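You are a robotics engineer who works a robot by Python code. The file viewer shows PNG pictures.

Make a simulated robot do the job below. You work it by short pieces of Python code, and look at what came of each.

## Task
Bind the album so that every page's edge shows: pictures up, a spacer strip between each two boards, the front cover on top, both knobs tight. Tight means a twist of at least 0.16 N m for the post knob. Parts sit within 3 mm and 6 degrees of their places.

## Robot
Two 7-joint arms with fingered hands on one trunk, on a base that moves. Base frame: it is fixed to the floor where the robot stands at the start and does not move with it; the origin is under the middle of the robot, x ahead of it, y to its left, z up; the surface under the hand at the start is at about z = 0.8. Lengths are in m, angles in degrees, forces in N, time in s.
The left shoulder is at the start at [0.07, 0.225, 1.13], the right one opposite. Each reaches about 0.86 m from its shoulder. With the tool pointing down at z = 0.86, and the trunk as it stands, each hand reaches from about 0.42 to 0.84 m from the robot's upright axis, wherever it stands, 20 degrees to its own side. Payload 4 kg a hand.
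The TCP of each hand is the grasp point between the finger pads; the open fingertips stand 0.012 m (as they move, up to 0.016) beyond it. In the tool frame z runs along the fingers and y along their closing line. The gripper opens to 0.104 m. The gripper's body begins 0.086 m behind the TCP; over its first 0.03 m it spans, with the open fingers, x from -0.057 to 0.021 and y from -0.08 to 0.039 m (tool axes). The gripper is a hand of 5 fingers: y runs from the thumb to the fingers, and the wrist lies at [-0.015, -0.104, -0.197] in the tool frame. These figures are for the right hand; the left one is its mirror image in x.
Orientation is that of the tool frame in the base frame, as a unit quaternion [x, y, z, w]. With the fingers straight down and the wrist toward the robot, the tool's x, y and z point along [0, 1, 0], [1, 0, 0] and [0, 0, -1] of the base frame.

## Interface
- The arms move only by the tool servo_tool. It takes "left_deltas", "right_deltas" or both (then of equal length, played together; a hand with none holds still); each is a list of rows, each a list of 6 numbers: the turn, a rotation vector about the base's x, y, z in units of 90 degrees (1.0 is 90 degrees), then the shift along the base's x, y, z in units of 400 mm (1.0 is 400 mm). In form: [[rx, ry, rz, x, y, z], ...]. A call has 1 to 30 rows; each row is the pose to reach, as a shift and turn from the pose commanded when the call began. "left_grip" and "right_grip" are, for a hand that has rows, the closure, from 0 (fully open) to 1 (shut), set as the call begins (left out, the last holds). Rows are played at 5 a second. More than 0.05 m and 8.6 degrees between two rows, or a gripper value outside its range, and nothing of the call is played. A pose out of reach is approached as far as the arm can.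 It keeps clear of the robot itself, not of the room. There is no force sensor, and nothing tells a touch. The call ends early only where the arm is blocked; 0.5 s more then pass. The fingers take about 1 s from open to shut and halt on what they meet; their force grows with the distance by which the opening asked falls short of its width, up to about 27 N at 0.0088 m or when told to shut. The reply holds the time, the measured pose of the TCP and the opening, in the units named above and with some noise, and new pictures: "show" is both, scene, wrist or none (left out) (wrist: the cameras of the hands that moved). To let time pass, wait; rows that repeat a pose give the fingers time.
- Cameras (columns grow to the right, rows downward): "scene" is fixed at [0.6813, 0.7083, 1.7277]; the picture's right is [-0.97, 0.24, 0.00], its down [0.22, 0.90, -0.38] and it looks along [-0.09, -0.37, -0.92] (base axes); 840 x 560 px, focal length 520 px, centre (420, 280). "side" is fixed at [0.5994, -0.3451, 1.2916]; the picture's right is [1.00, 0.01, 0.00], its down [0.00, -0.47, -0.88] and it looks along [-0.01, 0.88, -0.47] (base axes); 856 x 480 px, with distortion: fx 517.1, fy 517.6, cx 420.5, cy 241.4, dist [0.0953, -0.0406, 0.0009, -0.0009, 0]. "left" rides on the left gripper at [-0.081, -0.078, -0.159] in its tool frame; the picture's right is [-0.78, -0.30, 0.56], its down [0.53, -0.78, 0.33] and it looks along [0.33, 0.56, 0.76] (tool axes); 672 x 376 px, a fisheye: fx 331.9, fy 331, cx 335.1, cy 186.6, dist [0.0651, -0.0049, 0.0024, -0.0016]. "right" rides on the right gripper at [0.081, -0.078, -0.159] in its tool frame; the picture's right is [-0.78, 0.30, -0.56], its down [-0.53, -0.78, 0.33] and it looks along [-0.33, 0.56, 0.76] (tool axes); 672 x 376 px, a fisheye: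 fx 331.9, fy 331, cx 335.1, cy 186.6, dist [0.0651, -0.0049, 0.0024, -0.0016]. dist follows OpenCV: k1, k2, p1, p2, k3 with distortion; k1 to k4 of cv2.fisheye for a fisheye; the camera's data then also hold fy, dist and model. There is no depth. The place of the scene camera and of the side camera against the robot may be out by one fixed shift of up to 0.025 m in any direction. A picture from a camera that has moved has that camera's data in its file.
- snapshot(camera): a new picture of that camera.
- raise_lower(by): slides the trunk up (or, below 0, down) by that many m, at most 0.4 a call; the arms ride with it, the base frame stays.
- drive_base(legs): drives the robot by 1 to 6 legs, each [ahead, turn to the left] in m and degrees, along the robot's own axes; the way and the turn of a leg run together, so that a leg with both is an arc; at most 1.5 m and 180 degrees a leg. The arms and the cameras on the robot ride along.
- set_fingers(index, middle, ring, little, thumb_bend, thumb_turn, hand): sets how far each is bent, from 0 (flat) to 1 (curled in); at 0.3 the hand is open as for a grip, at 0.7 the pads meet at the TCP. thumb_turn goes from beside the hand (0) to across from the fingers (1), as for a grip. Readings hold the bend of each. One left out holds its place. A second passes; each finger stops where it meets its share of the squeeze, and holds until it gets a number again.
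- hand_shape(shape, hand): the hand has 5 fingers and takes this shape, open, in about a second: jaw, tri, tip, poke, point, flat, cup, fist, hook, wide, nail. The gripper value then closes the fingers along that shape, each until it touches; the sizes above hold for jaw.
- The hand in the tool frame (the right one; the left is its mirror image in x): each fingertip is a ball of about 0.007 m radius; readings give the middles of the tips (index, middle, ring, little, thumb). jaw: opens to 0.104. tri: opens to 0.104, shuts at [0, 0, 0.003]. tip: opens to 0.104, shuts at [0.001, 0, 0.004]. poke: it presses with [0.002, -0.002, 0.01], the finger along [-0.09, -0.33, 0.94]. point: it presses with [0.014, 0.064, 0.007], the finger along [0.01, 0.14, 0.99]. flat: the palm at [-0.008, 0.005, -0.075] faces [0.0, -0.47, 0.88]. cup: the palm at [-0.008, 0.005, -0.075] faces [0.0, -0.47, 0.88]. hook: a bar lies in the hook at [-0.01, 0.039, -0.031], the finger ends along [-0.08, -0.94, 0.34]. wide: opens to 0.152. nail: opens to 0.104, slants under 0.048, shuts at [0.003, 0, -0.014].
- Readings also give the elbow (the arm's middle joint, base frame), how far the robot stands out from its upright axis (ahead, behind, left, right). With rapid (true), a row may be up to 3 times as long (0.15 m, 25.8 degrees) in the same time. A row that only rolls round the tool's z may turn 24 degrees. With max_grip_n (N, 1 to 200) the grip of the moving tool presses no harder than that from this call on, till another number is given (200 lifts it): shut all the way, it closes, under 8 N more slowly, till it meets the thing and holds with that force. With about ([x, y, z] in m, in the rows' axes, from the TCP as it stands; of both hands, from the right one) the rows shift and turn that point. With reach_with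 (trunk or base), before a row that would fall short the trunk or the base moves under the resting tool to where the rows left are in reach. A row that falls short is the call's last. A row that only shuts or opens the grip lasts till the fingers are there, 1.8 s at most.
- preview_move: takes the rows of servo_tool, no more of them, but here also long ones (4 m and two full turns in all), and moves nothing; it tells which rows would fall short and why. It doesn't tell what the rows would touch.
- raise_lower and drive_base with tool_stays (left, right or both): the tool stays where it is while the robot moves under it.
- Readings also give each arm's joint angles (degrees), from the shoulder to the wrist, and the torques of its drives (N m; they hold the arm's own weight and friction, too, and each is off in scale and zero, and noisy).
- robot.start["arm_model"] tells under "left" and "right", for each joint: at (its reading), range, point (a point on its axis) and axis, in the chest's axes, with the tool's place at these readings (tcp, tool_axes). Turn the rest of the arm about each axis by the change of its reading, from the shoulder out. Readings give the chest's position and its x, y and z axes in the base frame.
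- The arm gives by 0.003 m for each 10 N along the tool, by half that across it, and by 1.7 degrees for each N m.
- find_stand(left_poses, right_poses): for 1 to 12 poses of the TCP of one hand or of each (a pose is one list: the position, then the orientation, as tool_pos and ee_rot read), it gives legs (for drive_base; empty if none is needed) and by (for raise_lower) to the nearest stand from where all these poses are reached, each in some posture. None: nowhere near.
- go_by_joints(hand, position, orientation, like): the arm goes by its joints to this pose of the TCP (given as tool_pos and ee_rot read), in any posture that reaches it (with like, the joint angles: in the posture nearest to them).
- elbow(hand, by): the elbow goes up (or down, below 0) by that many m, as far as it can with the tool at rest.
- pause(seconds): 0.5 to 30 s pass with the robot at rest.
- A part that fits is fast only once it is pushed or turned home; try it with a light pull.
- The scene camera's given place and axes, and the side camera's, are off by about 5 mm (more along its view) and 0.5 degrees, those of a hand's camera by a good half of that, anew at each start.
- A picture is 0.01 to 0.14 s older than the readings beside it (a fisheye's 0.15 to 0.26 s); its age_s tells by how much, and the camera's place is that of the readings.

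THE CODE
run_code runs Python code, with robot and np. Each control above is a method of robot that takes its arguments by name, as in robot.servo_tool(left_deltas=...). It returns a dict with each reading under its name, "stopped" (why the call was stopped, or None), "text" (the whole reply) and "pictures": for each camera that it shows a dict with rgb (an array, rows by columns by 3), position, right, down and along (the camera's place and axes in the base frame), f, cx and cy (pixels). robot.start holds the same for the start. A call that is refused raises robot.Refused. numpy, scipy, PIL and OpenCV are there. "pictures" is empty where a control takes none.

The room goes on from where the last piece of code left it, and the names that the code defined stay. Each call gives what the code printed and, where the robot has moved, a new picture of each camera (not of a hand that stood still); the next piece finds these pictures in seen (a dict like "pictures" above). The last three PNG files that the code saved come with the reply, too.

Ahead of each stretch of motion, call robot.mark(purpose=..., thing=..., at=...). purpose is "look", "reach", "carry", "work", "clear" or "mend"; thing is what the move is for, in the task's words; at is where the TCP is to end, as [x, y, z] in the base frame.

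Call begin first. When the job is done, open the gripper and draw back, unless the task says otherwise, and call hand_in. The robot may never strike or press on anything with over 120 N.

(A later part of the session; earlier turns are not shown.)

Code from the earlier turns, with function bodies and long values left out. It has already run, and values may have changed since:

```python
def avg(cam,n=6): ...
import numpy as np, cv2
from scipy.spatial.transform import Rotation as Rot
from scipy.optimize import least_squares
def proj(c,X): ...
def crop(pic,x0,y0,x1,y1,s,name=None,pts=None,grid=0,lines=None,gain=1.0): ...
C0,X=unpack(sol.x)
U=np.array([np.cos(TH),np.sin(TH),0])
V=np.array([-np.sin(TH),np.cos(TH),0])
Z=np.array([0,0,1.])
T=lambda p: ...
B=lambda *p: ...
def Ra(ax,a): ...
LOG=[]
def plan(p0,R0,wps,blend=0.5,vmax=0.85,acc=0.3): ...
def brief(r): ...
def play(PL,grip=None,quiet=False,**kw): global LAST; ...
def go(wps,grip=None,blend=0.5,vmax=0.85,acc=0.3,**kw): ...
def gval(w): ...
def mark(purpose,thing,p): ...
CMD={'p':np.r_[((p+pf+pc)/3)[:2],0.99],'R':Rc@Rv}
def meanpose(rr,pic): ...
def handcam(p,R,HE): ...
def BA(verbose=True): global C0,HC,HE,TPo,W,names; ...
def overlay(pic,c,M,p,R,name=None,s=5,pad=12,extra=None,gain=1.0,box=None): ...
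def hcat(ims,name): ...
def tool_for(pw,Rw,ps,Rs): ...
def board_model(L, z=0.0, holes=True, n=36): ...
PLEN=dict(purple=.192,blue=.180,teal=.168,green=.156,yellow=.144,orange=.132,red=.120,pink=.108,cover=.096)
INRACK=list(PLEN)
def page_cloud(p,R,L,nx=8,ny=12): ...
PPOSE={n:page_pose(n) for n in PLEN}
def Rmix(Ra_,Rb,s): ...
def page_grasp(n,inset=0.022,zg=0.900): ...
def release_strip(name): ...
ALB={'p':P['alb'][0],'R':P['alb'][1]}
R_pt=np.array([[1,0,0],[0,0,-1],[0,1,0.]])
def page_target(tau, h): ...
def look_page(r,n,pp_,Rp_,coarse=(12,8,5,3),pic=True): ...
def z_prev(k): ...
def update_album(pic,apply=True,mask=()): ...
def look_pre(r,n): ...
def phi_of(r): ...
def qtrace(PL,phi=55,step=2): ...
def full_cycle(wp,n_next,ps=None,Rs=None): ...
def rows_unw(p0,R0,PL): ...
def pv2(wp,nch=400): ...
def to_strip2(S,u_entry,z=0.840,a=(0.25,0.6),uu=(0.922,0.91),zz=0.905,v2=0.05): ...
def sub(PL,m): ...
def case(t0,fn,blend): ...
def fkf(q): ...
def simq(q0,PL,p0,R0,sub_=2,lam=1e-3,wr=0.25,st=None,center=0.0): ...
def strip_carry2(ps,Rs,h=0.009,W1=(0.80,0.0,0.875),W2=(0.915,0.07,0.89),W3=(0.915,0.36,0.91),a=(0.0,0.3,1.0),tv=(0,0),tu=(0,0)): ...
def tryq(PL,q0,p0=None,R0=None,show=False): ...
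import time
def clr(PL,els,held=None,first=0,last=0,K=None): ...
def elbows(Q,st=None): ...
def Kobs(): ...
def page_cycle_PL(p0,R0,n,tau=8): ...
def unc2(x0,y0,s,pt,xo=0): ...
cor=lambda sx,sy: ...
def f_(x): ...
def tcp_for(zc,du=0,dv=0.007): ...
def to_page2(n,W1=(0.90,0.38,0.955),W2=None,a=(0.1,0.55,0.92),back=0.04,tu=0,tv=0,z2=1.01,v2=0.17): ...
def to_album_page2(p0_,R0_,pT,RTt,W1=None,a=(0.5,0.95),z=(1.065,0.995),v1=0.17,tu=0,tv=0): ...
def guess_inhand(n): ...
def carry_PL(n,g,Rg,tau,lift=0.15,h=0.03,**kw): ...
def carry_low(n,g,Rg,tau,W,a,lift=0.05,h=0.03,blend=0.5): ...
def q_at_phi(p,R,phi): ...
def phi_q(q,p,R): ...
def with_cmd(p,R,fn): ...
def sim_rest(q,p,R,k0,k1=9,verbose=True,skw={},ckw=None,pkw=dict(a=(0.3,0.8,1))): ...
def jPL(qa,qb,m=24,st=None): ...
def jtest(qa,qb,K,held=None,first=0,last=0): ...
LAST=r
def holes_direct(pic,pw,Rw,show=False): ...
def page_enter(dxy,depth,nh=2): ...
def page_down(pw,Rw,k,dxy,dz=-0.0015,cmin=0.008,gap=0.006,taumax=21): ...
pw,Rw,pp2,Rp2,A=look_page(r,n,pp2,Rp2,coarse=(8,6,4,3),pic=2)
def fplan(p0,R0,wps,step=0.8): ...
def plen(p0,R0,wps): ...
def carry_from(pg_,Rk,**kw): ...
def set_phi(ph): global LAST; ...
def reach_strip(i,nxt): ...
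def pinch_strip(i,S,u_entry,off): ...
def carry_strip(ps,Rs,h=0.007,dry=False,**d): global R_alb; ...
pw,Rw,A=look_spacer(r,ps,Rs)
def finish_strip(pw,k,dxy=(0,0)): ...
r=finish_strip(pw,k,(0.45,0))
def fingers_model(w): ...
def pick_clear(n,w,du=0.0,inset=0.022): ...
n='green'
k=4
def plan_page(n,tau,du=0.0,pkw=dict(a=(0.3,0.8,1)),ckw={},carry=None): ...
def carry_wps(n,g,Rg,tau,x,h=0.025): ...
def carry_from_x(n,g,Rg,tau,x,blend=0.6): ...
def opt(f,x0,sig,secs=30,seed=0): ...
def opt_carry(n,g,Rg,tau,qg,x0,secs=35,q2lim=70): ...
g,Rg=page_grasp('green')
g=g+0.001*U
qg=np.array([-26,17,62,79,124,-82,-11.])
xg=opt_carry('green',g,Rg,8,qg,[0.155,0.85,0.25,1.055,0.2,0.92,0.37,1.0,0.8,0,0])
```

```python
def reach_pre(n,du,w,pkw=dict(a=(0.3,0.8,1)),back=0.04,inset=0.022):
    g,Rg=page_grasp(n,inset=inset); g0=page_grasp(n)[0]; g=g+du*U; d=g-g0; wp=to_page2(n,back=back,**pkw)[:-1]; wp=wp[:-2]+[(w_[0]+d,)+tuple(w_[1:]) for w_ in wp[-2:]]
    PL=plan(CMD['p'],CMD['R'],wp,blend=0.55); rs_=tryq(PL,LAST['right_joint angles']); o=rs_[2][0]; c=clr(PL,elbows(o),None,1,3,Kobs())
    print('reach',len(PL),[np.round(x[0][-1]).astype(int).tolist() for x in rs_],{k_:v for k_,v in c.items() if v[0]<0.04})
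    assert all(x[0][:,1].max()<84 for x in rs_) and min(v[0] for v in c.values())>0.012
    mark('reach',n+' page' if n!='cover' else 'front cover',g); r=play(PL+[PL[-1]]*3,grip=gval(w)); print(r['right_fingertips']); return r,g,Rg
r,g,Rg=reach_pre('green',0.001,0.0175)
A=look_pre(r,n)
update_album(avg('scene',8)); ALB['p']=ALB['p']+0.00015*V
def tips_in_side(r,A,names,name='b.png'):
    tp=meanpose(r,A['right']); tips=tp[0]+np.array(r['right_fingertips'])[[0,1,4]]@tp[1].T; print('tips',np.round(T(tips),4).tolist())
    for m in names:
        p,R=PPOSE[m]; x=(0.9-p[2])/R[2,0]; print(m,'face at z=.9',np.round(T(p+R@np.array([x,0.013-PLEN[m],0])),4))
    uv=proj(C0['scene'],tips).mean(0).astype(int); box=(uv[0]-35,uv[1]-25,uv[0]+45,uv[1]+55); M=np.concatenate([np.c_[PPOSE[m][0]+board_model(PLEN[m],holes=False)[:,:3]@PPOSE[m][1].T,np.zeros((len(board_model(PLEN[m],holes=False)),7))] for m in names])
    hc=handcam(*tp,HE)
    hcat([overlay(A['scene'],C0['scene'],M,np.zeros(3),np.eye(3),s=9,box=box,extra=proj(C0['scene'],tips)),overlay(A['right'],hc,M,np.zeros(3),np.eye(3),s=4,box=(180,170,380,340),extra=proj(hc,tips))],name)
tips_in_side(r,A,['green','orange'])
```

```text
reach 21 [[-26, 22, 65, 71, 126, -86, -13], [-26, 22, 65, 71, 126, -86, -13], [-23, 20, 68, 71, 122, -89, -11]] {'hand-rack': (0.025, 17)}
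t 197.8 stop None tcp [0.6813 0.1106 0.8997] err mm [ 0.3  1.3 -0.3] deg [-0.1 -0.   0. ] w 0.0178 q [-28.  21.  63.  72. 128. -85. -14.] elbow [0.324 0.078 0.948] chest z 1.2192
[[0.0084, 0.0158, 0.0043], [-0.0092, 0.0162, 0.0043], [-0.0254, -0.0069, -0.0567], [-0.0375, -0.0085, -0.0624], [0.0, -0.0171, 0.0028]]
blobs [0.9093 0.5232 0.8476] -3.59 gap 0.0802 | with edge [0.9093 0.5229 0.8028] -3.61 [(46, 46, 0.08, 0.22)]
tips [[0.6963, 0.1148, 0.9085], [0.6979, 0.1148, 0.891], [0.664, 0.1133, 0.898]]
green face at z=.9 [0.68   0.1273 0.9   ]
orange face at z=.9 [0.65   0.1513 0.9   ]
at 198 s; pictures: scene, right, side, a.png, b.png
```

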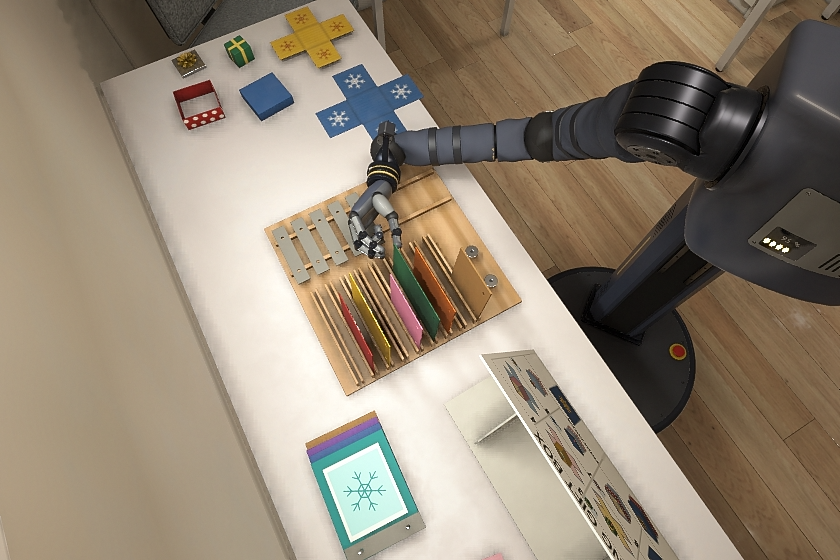

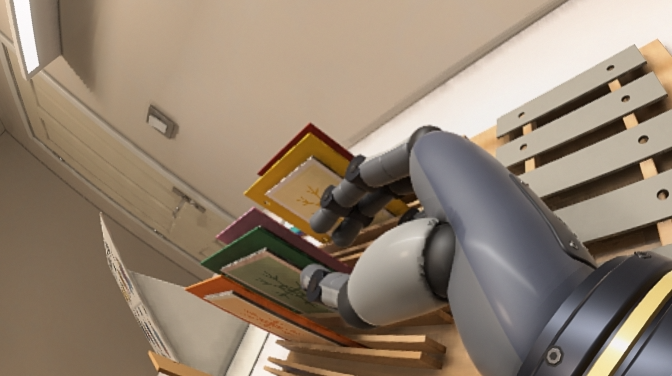

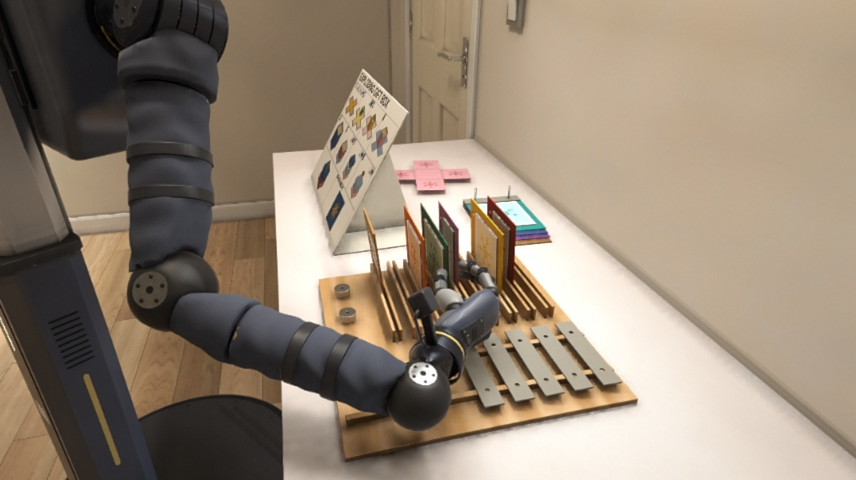

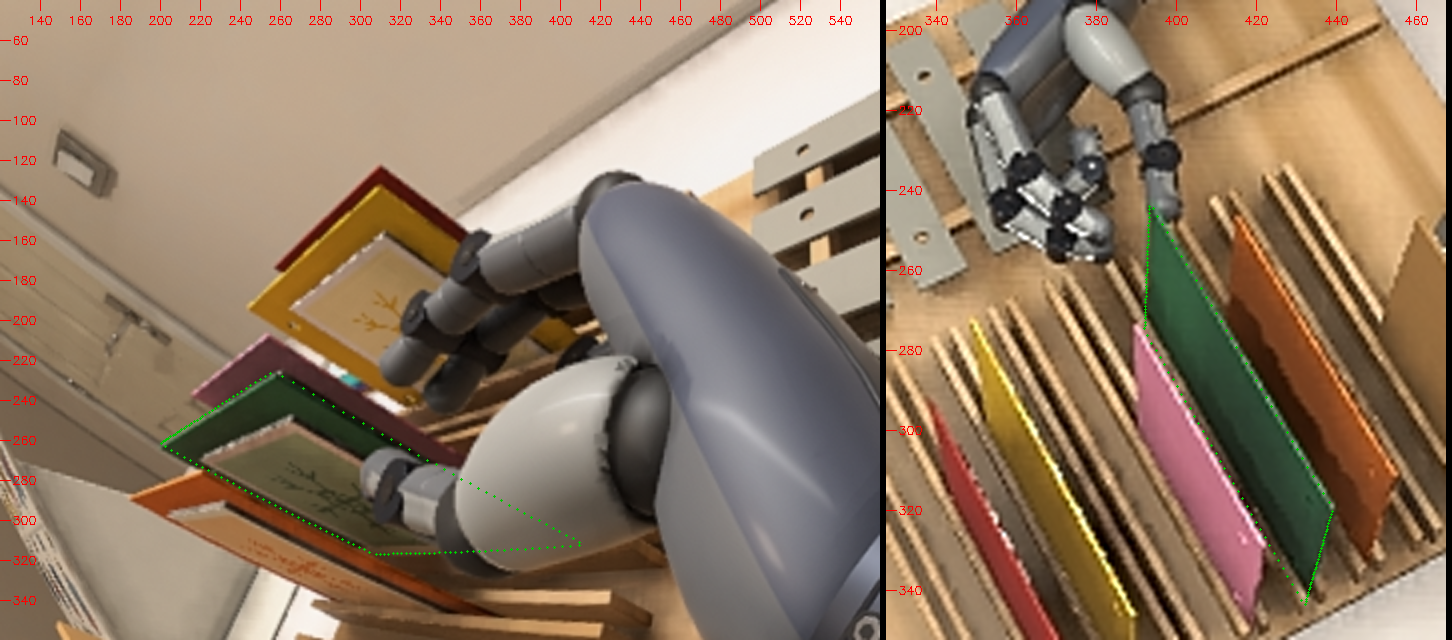

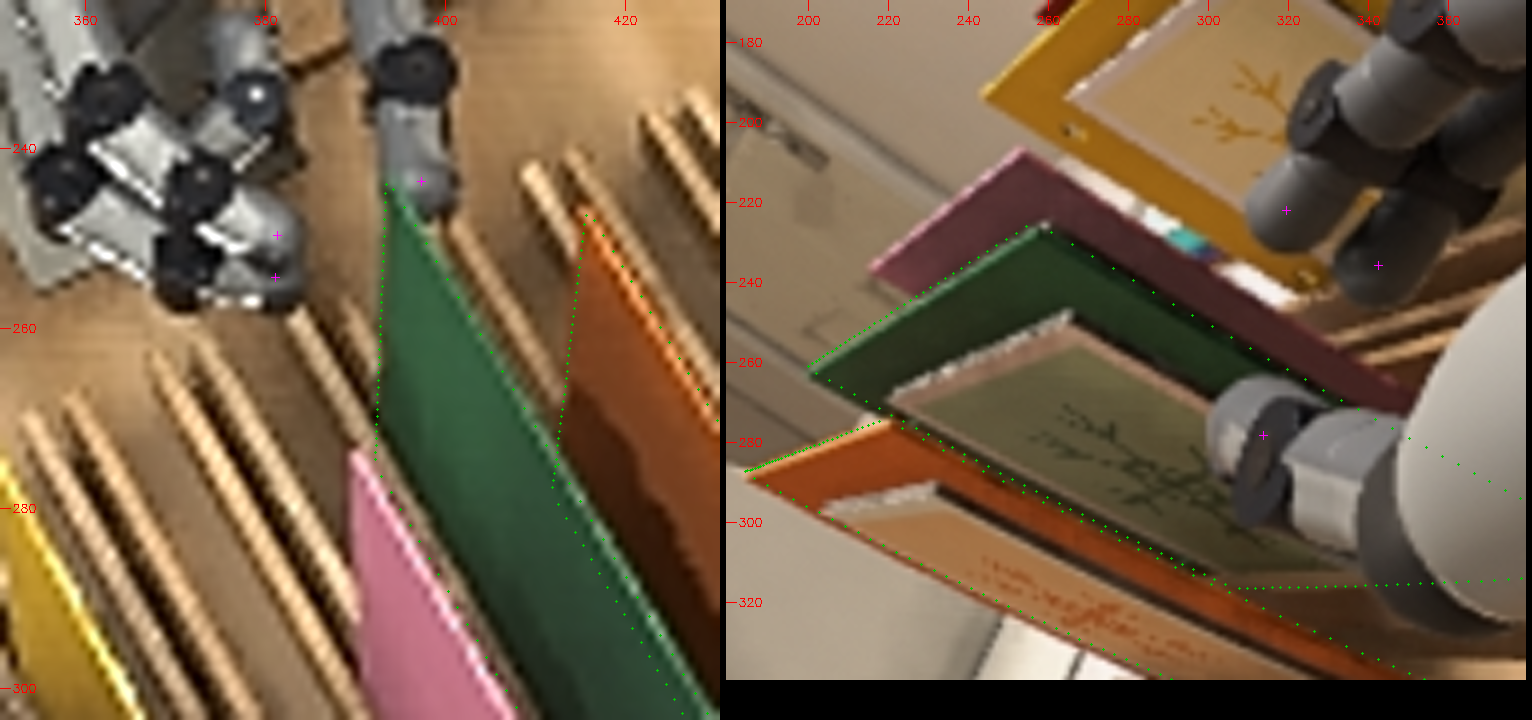

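```python
def grab_carry(n,g,Rg,tau,x,d=np.zeros(3),stop_after_pinch=False):
    global pw,Rw,pp2,Rp2,A
    r=go([(g+d,Rg,0.3)])
    r=play([(CMD['p'],CMD['R'])]*2,grip=1.0,max_grip_n=200); print(r['right_fingertips'])
    INRACK.remove(n); ppn,Rpn=guess_inhand(n); held=page_cloud(ppn,Rpn,PLEN[n],6,6)
    P1,P2=carry_from_x(n,CMD['p'],CMD['R'],tau,x); rs_=tryq(P1+P2,r['right_joint angles']); o2=rs_[1][0]; c=clr(P2,elbows(o2[len(P1):]),held,0,0,Kobs())
    print(len(P1),len(P2),[np.round(x_[0][-1]).astype(int).tolist() for x_ in rs_],'maxq2',round(o2[:,1].max()),{k_:v for k_,v in c.items() if v[0]<0.04})
    assert all(x_[0][:,1].max()<80 for x_ in rs_) and min(v[0] for v in c.values())>0.014
    mark('carry',n+' page' if n!='cover' else 'front cover',P2[-1][0])
    if len(P1)+len(P2)+3<=30: r=play(P1+P2+[P2[-1]]*3)
    else: play(P1); r=play(P2+[P2[-1]]*3)
    print(r['right_fingertips']); pw,Rw,pp2,Rp2,A=look_page(r,n,ppn,Rpn); return r
tau=8
r=grab_carry('green',g,Rg,tau,xg,d=0.0005*U-0.001*V)
```

```text
t 199.1 stop None tcp [0.681  0.1476 0.8999] err mm [-0.5 -0.7 -0.1] deg [-0.1 -0.   0. ] w 0.0178 q [-27.  17.  61.  80. 126. -80. -12.] elbow [0.312 0.096 0.94 ] chest z 1.2192
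t 201.0 stop None tcp [0.6805 0.1474 0.8995] err mm [-1.1 -0.9 -0.5] deg [-0.1 -0.   0. ] w 0.0 q [-27.  17.  61.  80. 126. -80. -12.] elbow [0.313 0.096 0.939] chest z 1.2191
[[0.0131, 0.006, 0.0034], [-0.008, 0.0061, 0.0046], [-0.0247, -0.0066, -0.0623], [-0.0362, -0.0067, -0.0683], [0.0013, -0.0067, 0.0036]]
8 20 [[39, 55, -34, 54, 104, -70, 106], [39, 55, -33, 54, 104, -70, 106], [36, 51, -22, 54, 95, -75, 107]] maxq2 73 {'hand-wall': (0.026, 19), 'held-rack': (0.024, 1), 'held-posts': (0.024, 19)}
t 203.1 stop None tcp [0.6804 0.1482 1.0495] err mm [ 0.5 -0.1 -0. ] deg [-0.3 -0.1  0.1] w 0.0 q [-36.  21.  70. 103. 130. -71.  10.] elbow [0.287 0.054 0.97 ] chest z 1.2188
t 208.2 stop None tcp [0.9311 0.4037 0.8986] err mm [2.  1.5 8.3] deg [-0.   0.2 -0. ] w 0.0 q [ 40.  55. -32.  53. 103. -72. 107.] elbow [0.62  0.134 1.075] chest z 1.2187
[[0.0043, -0.0093, -0.0045], [-0.0083, 0.0013, 0.0025], [-0.0255, -0.0045, -0.0651], [-0.0369, -0.0056, -0.071], [-0.0174, 0.0095, -0.0053]]
[(14, 20, 0.49, -0.04), (70, 75, 0.06, -0.41)] tool [0.9296 0.4022 0.8989] shift [-0.0017 -0.0015 -0.0008]
 page [0.915  0.5231 0.8857] [-5.11 -5.96 15.69] holes [[7.5, -10.71, 33.53], [4.1, 11.22, 40.76]] in hand [-0.021  -0.0076  0.1204] [  4.8  -14.43 -10.65]
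at 208 s; pictures: scene, right, side, a.png
```

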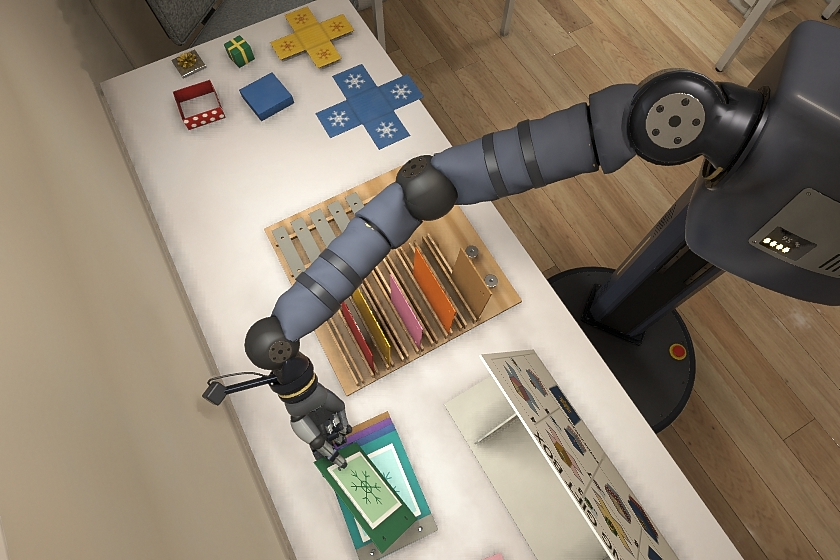

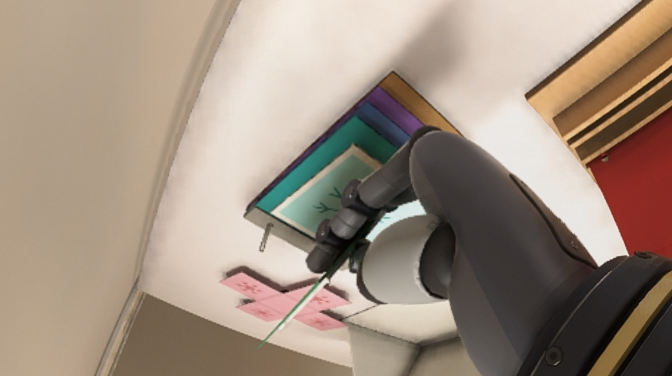

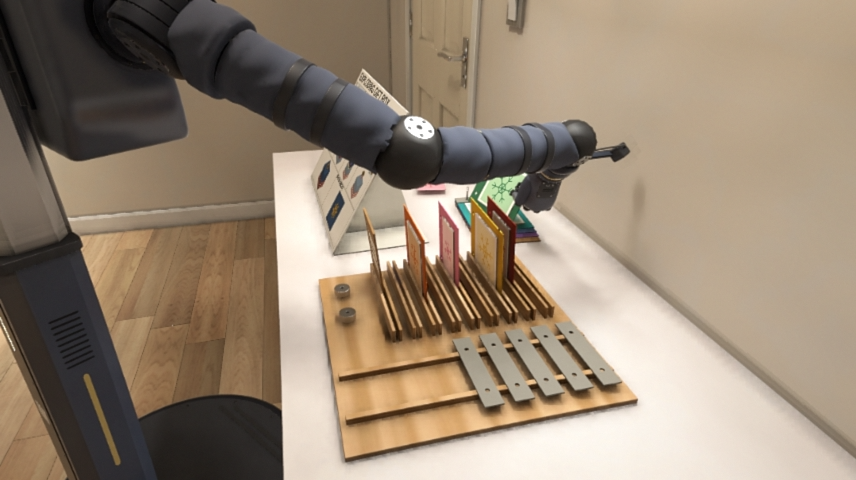

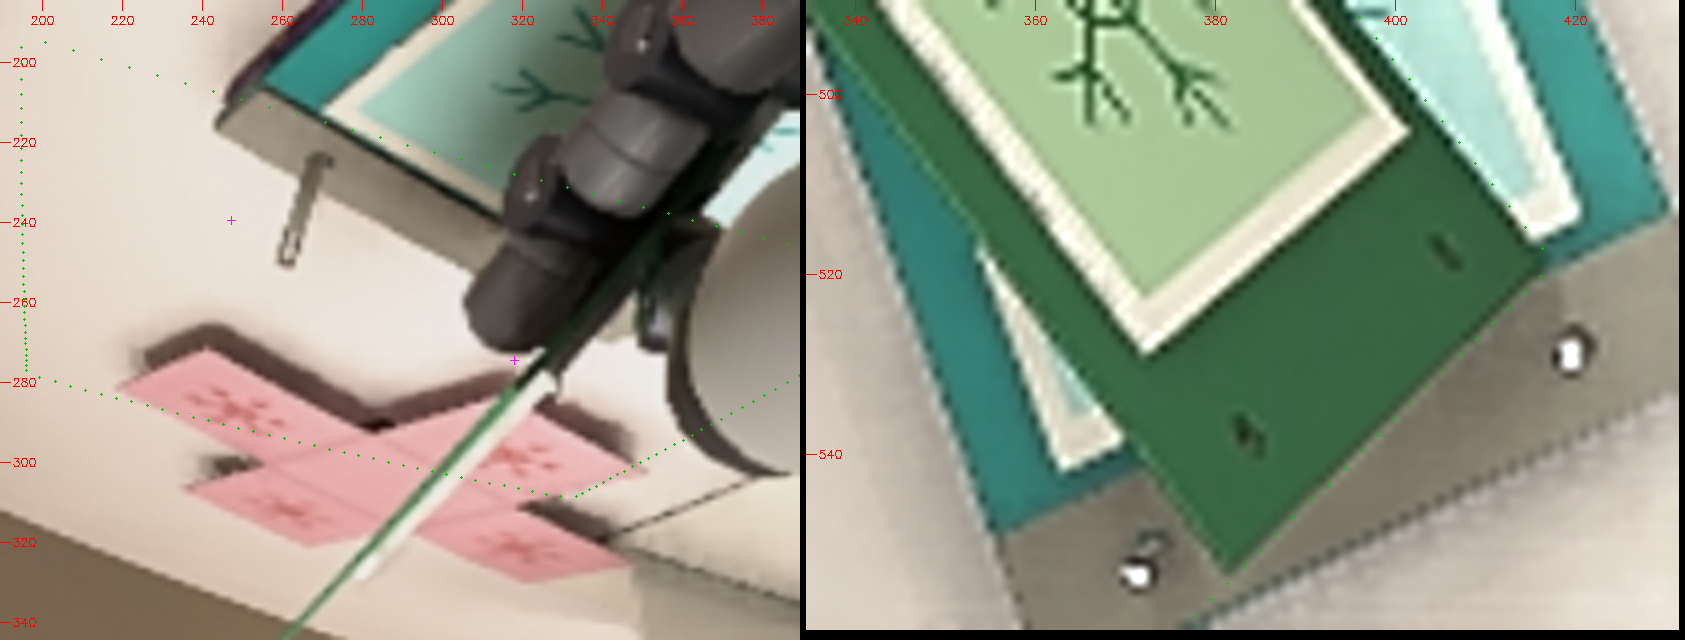

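```python
print(r['right_bend'],r['right_joint torques'])
for p_,R_,r_ in LOG[-24:]:
    if abs(T(p_)[1]-0.39)<0.03 or r_['t']>200: print(r_['t'],np.round(T(p_),3),r_['right_joint torques'],[r_['right_fingertips'][j] for j in (0,1,4)],r_['right_bend'])
A={c:avg(c,8) for c in ['scene','side','right']}
crop(A['scene'],290,400,450,560,6,'a.png',grid=10)
hcat([crop(A['side'],445,160,565,250,8,grid=10),crop(A['right'],240,160,460,376,4,grid=20)],'b.png')
```

```text
[0.76, 0.72, 1.0, 1.0, 0.72, 1.0] [2.66, 6.64, -1.56, 0.62, -1.26, -0.96, -0.28]
164.7 [0.93  0.39  0.892] [9.69, 12.44, 6.57, 3.15, 0.78, 0.22, -0.02] [[0.0095, 0.0032, 0.0035], [-0.0068, 0.0056, 0.004], [-0.0014, -0.0074, 0.0015]] [0.7, 0.7, 1.0, 1.0, 0.69, 1.0]
166.0 [0.93  0.391 0.869] [10.34, 11.9, 6.02, 3.26, 0.81, 0.12, -0.03] [[0.0095, 0.0032, 0.0035], [-0.0085, 0.0061, 0.0032], [-0.0003, -0.0081, 0.0024]] [0.7, 0.71, 1.0, 1.0, 0.69, 1.0]
168.1 [0.929 0.391 0.857] [10.44, 11.23, 5.9, 3.28, 0.8, 0.08, -0.01] [[0.0095, 0.0032, 0.0035], [-0.0085, 0.0061, 0.0032], [-0.0003, -0.0081, 0.0024]] [0.7, 0.71, 1.0, 1.0, 0.69, 1.0]
169.6 [0.93  0.394 0.849] [10.28, 11.17, 6.21, 2.91, 0.68, 0.16, -0.06] [[0.0097, 0.0029, 0.0035], [-0.0085, 0.0061, 0.0032], [0.0006, -0.0081, 0.003]] [0.69, 0.71, 1.0, 1.0, 0.69, 1.0]
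201.0 [0.682 0.148 0.9  ] [-1.53, 11.07, 4.33, 6.11, 1.34, 0.06, -0.07] [[0.0131, 0.006, 0.0034], [-0.008, 0.0061, 0.0046], [0.0013, -0.0067, 0.0036]] [0.7, 0.7, 1.0, 1.0, 0.7, 1.0]
203.1 [0.68  0.148 1.05 ] [-1.94, 9.78, 5.53, 4.7, 1.22, 0.23, -0.12] [[0.0033, 0.0077, 0.0025], [-0.0097, 0.0049, 0.0041], [-0.0003, -0.0055, 0.0024]] [0.7, 0.71, 1.0, 1.0, 0.7, 1.0]
208.2 [0.929 0.402 0.89 ] [2.66, 6.64, -1.56, 0.62, -1.26, -0.96, -0.28] [[0.0043, -0.0093, -0.0045], [-0.0083, 0.0013, 0.0025], [-0.0174, 0.0095, -0.0053]] [0.76, 0.72, 1.0, 1.0, 0.72, 1.0]
at 208 s; pictures: a.png, b.png
```

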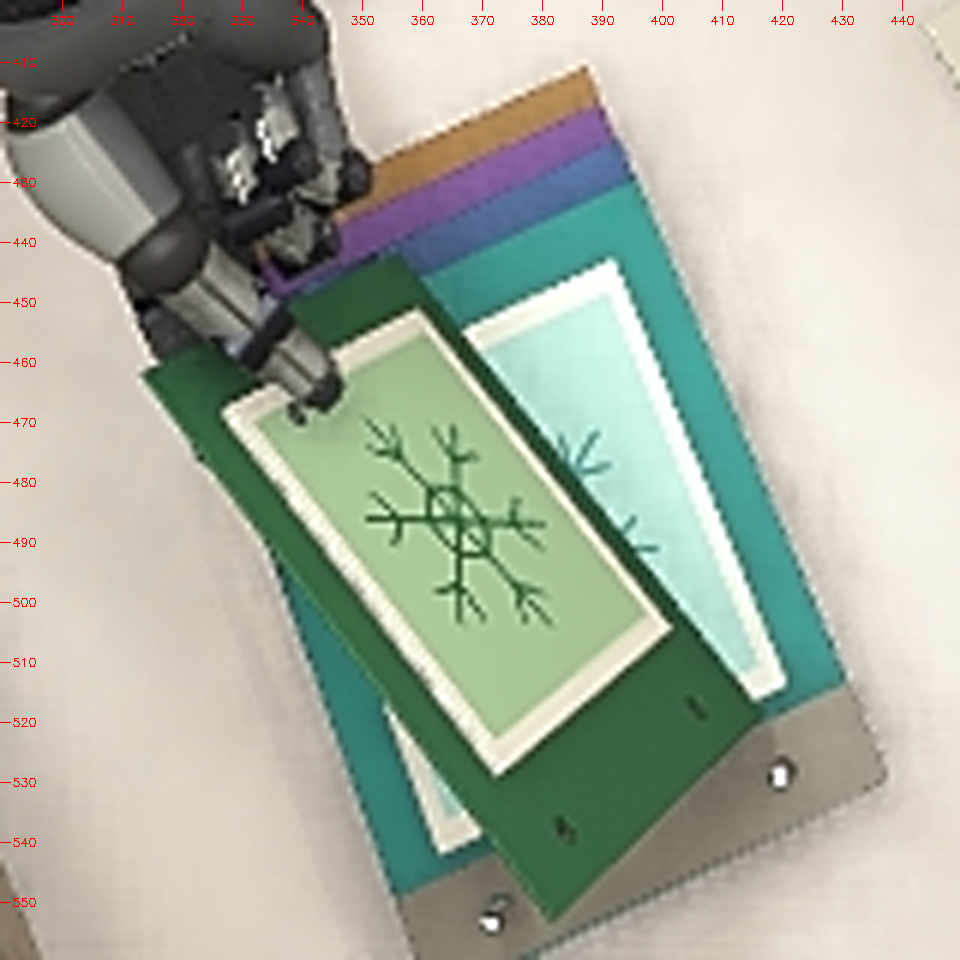

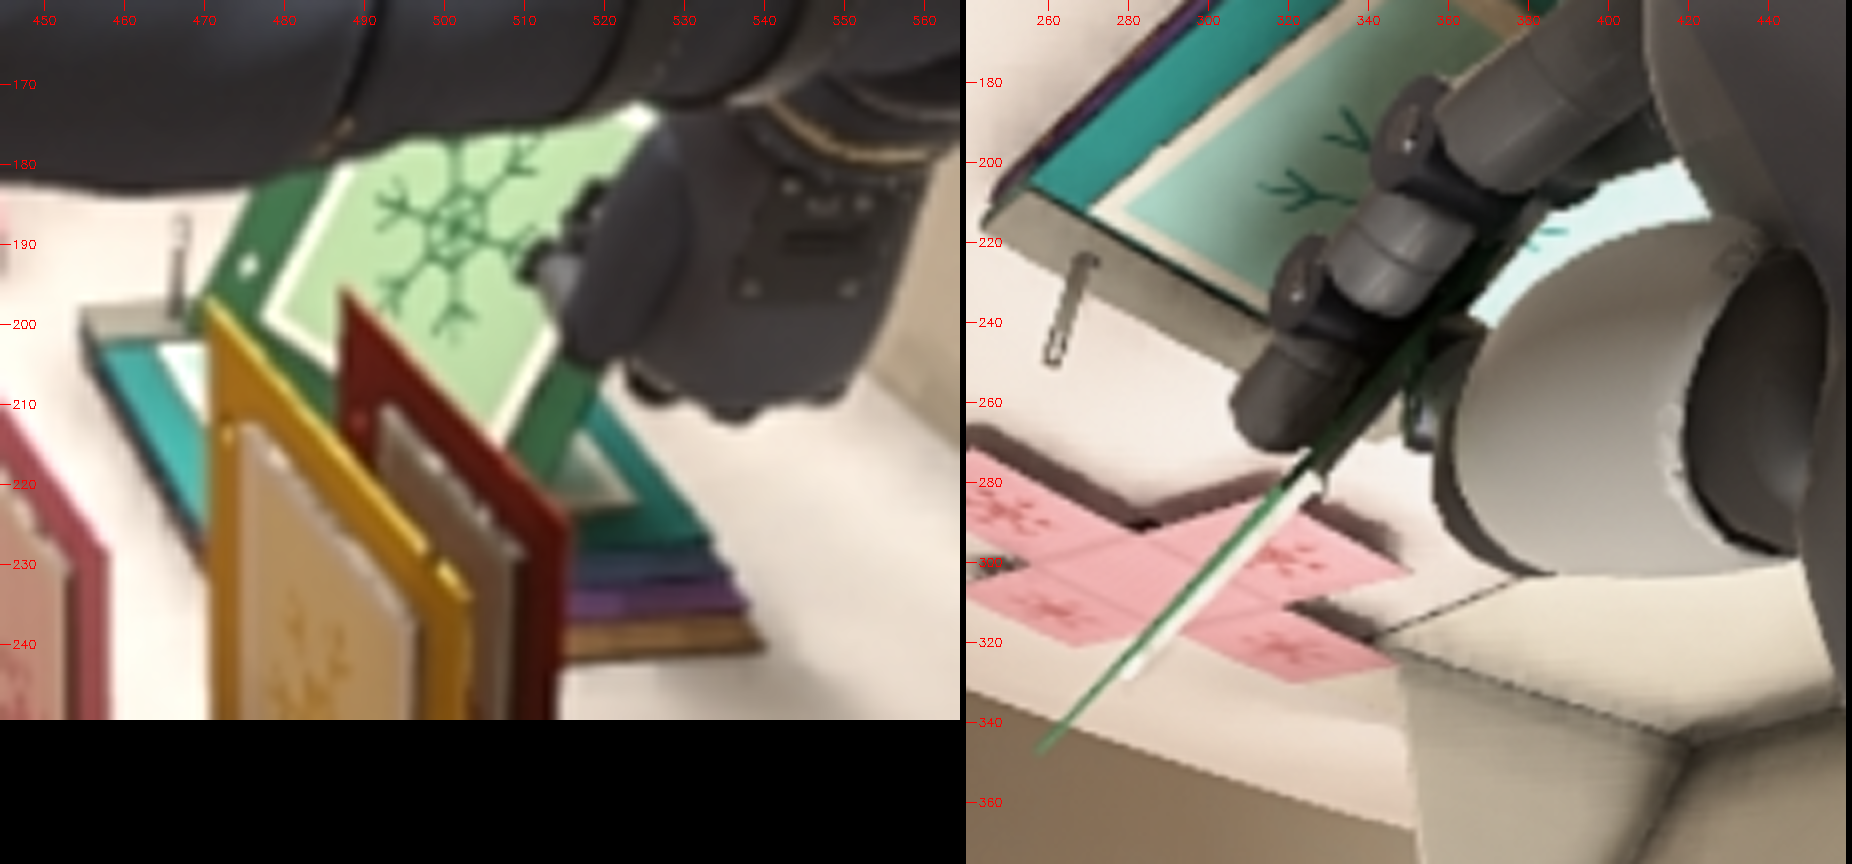

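```python
L=PLEN['green']; tp=meanpose(r,A['right']); hc=handcam(*tp,HE)
cr=lambda sx,end: np.array([sx*.065,0.013 if end else 0.013-L,0])
sc_=lambda pt: unc2(290,400,6,pt)
obs=[(C0['scene'],cr(1,0),sc_((140,372))),(C0['scene'],cr(-1,0),sc_((400,250))),(C0['scene'],cr(-1,1),sc_((765,718))),(C0['scene'],cr(1,1),sc_((552,921))),
(C0['scene'],np.array([.04,0,0]),sc_((565,829))),(C0['scene'],np.array([-.04,0,0]),sc_((697,708))),(C0['side'],np.array([-.04,0,0]),unc2(445,160,8,(248,264))),(hc,cr(1,1),unc2(240,160,4,(1040,752),966))]
def fit_pts(obs,p0,R0):
    def f_(x):
        R=Rot.from_rotvec(x[3:]).as_matrix()@R0; return np.concatenate([proj(c,[x[:3]+R@X])[0]-uv for c,X,uv in obs])
    s=least_squares(f_,np.r_[p0,0,0,0]); print(np.round(s.fun,1)); return s.x[:3],Rot.from_rotvec(s.x[3:]).as_matrix()@R0
pw,Rw=fit_pts(obs,B(0.9,0.51,0.87),Ra(V,-55)@ALB['R'])
print('corners',np.round([T(pw+Rw@cr(a,b)) for a,b in [(-1,0),(-1,1),(1,1),(1,0)]],3).tolist())
ppg,Rpg=tp[1].T@(pw-tp[0]),tp[1].T@Rw; print('in hand',ppg,np.degrees(Rot.from_matrix(Rpg@R_pt.T).as_rotvec()),'normal in tool',Rpg[:,2])
print('tips in page frame',np.round((np.array(r['right_fingertips'])-ppg)@Rpg,4).tolist())
crop(A['scene'],300,220,470,400,6,'a.png',grid=10,pts=proj(C0['scene'],np.array([B(u,v,0.828) for u in (0.8385,0.7485,0.6885,0.6285) for v in (0.09,0.19,0.284)])))
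crop(A['side'],380,240,570,350,8,'b.png',grid=10,pts=proj(C0['side'],np.array([B(u,v,0.828) for u in (0.8385,0.7485,0.6885,0.6285) for v in (0.09,0.19)])))
```

```text
[ 0.7  0.1  0.1  0.7  0.  -0.7  0.3 -0.4 -0.1 -0.2 -0.  -0.2  0.2  0.6 -0.8  0.2]
corners [[0.883, 0.371, 0.816], [0.851, 0.523, 0.82], [0.911, 0.533, 0.935], [0.944, 0.38, 0.93]]
in hand [-0.0528  0.0057  0.1113] [ 18.7819  -7.5379 -65.7905] normal in tool [-0.8722 -0.3688 -0.3213]
tips in page frame [[0.0445, -0.122, -0.0071], [0.0292, -0.1139, -0.0022], [0.0318, -0.1721, 0.0366], [0.0286, -0.1744, 0.0489], [0.0185, -0.1204, 0.0052]]
at 208 s; pictures: a.png, b.png
```

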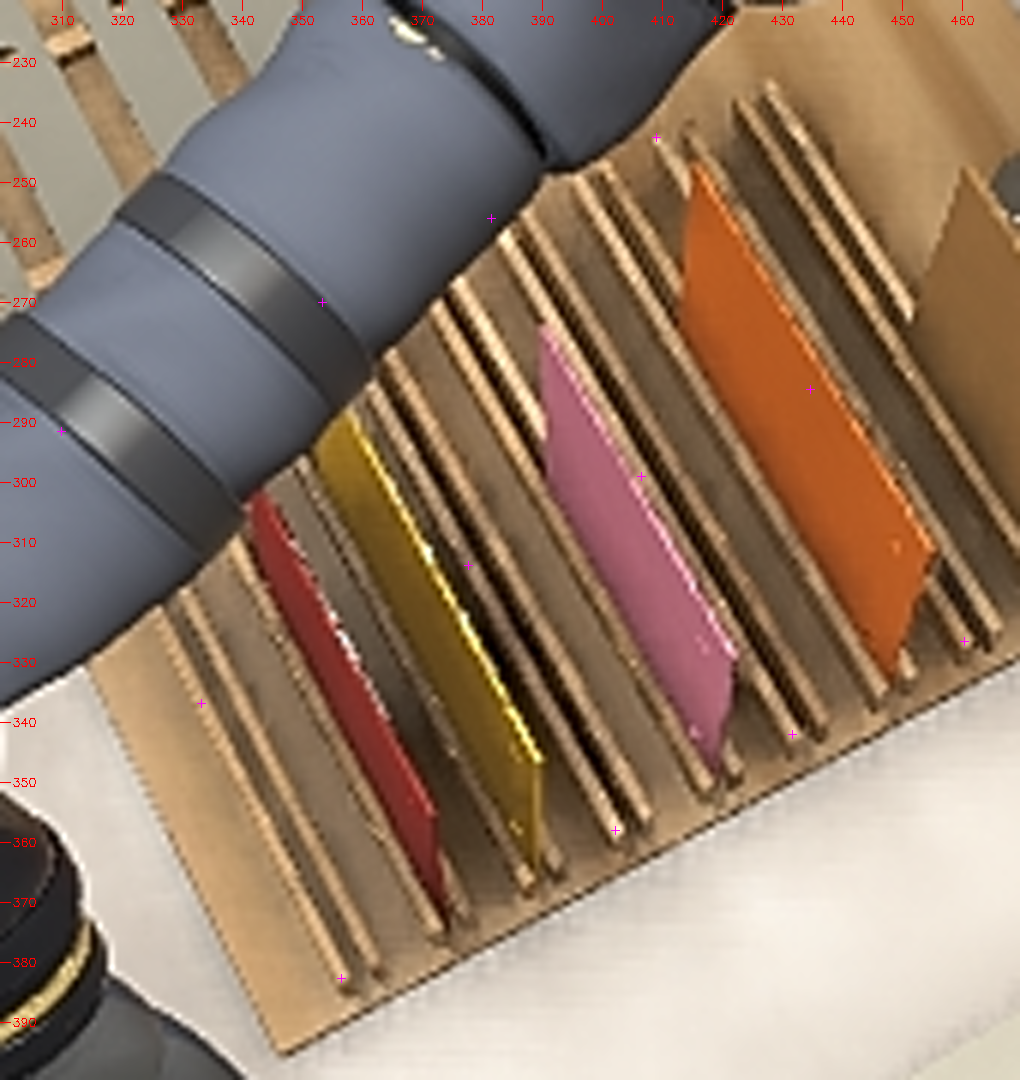

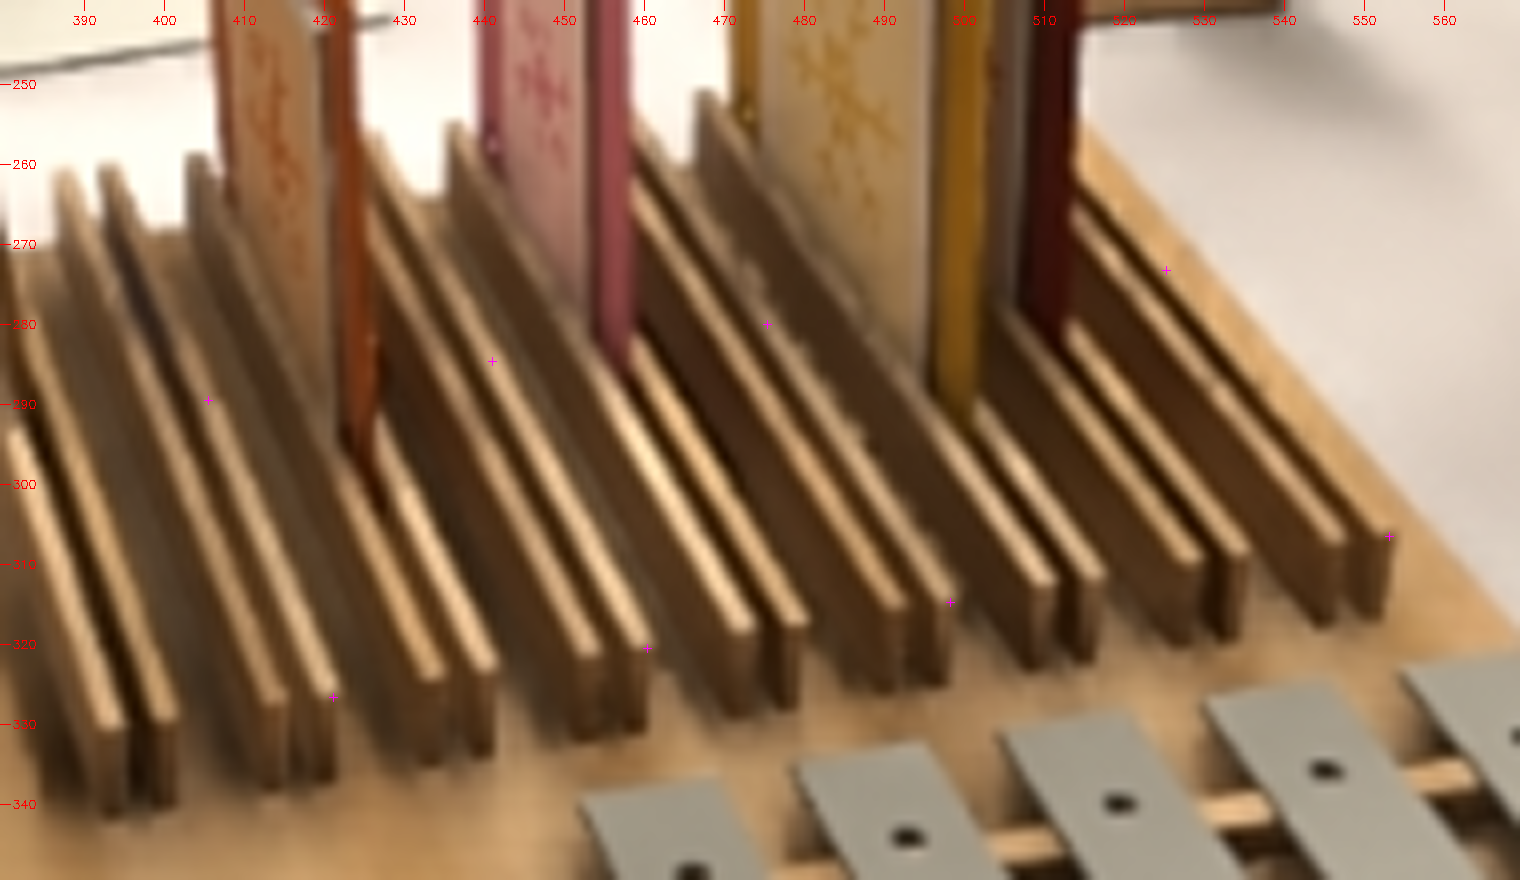

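```python
p1=CMD['p']+0.007*Z
mark('mend','green page',p1)
r=play([(CMD['p']+0.002*Z,CMD['R']),(CMD['p']+0.005*Z,CMD['R'])]+[(p1,CMD['R'])]*4,grip=1.0,max_grip_n=10)
print([r['right_fingertips'][j] for j in (0,1,4)],r['right_bend'],r['right_joint torques'])
A={c:avg(c,4) for c in ['scene','side','right']}
hcat([crop(A['scene'],290,400,450,560,4),crop(A['side'],445,160,565,250,6)],'a.png')
```

```text
t 209.8 stop None tcp [0.9286 0.4011 0.8971] err mm [-0.5 -1.  -0.2] deg [-0.3 -0.   0.2] w 0.0 q [ 39.  55. -32.  55. 103. -72. 107.] elbow [0.621 0.129 1.075] chest z 1.217
[[0.0064, -0.0003, 0.0012], [-0.0075, 0.0047, 0.0045], [-0.0167, 0.0073, -0.0036]] [0.72, 0.7, 1.0, 1.0, 0.7, 1.0] [10.48, 11.97, 6.68, 3.23, 0.79, 0.2, -0.05]
at 210 s; pictures: scene, side, a.png
```

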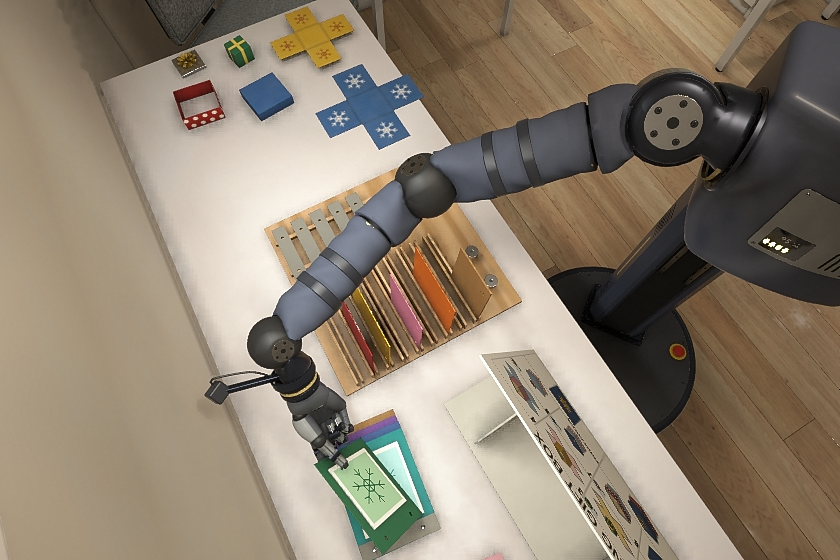

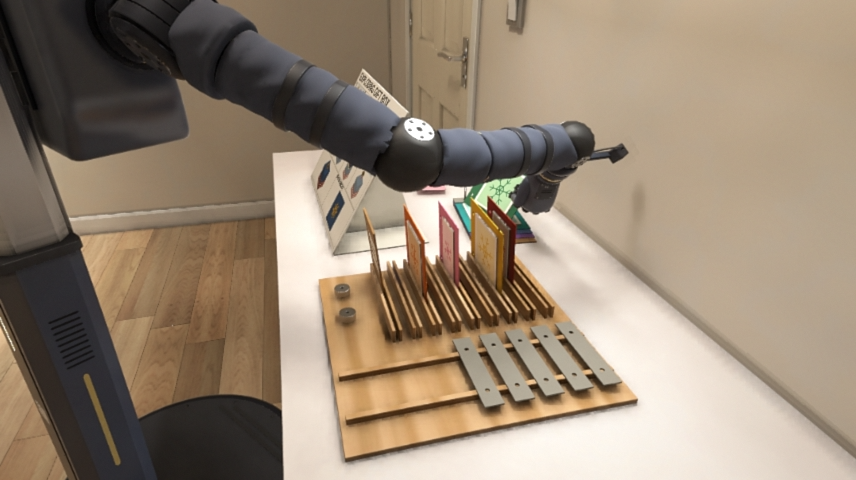

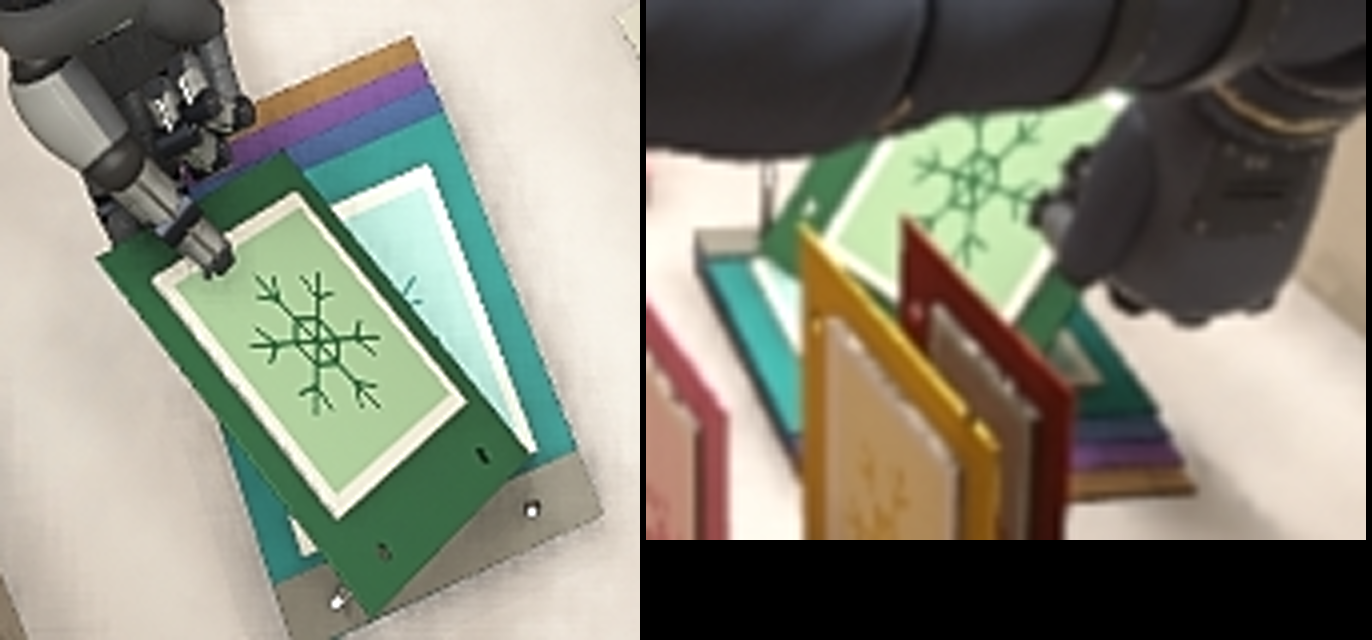

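```python
r=robot.set_fingers(hand='right',index=0.705,middle=0.705,thumb_bend=0.70,thumb_turn=0.98); LAST=r; brief(r)
print([r['right_fingertips'][j] for j in (0,1,4)],r['right_bend'],r['right_joint torques'],r['right_shape'])
A={c:avg(c,4) for c in ['scene','side','right']}
hcat([crop(A['scene'],290,400,450,560,4),crop(A['side'],445,160,565,250,6),crop(A['right'],180,160,420,376,3)],'a.png')
```

```text
t 211.1 stop None tcp [0.9286 0.4011 0.8972] err mm [-0.5 -1.  -0.1] deg [-0.1 -0.1  0. ] w 0.0025 q [ 39.  55. -32.  54. 103. -72. 107.] elbow [0.621 0.129 1.075] chest z 1.217
[[0.0062, 0.0075, 0.0039], [-0.008, 0.0109, 0.0058], [0.0024, -0.0095, 0.0038]] [0.7, 0.65, 1.0, 1.0, 0.7, 1.0] [10.01, 11.11, 6.76, 3.11, 0.79, 0.19, -0.05] fingers
at 211 s; pictures: scene, side
```

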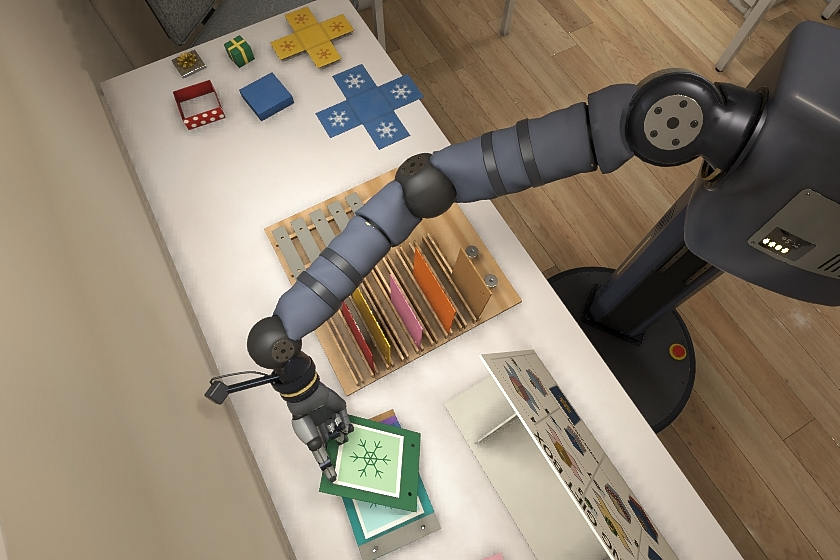

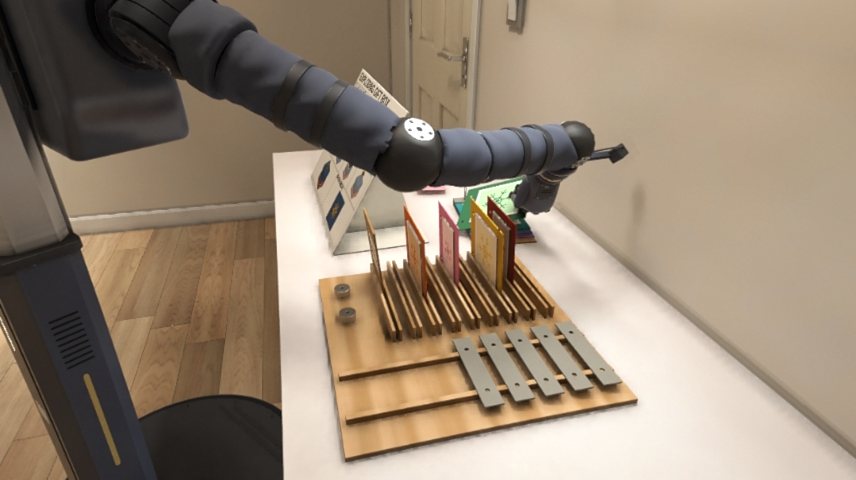

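```python
A={c:avg(c,8) for c in ['scene','side','right']}
crop(A['scene'],290,390,450,560,6,'c.png',grid=10)
hcat([crop(A['side'],445,160,565,250,8,grid=10),crop(A['right'],200,140,500,376,3,grid=20)],'d.png')
print(r['t'],A['right']['age_s'])
```

```text
211.1 0.234
at 211 s; pictures: c.png, d.png
```

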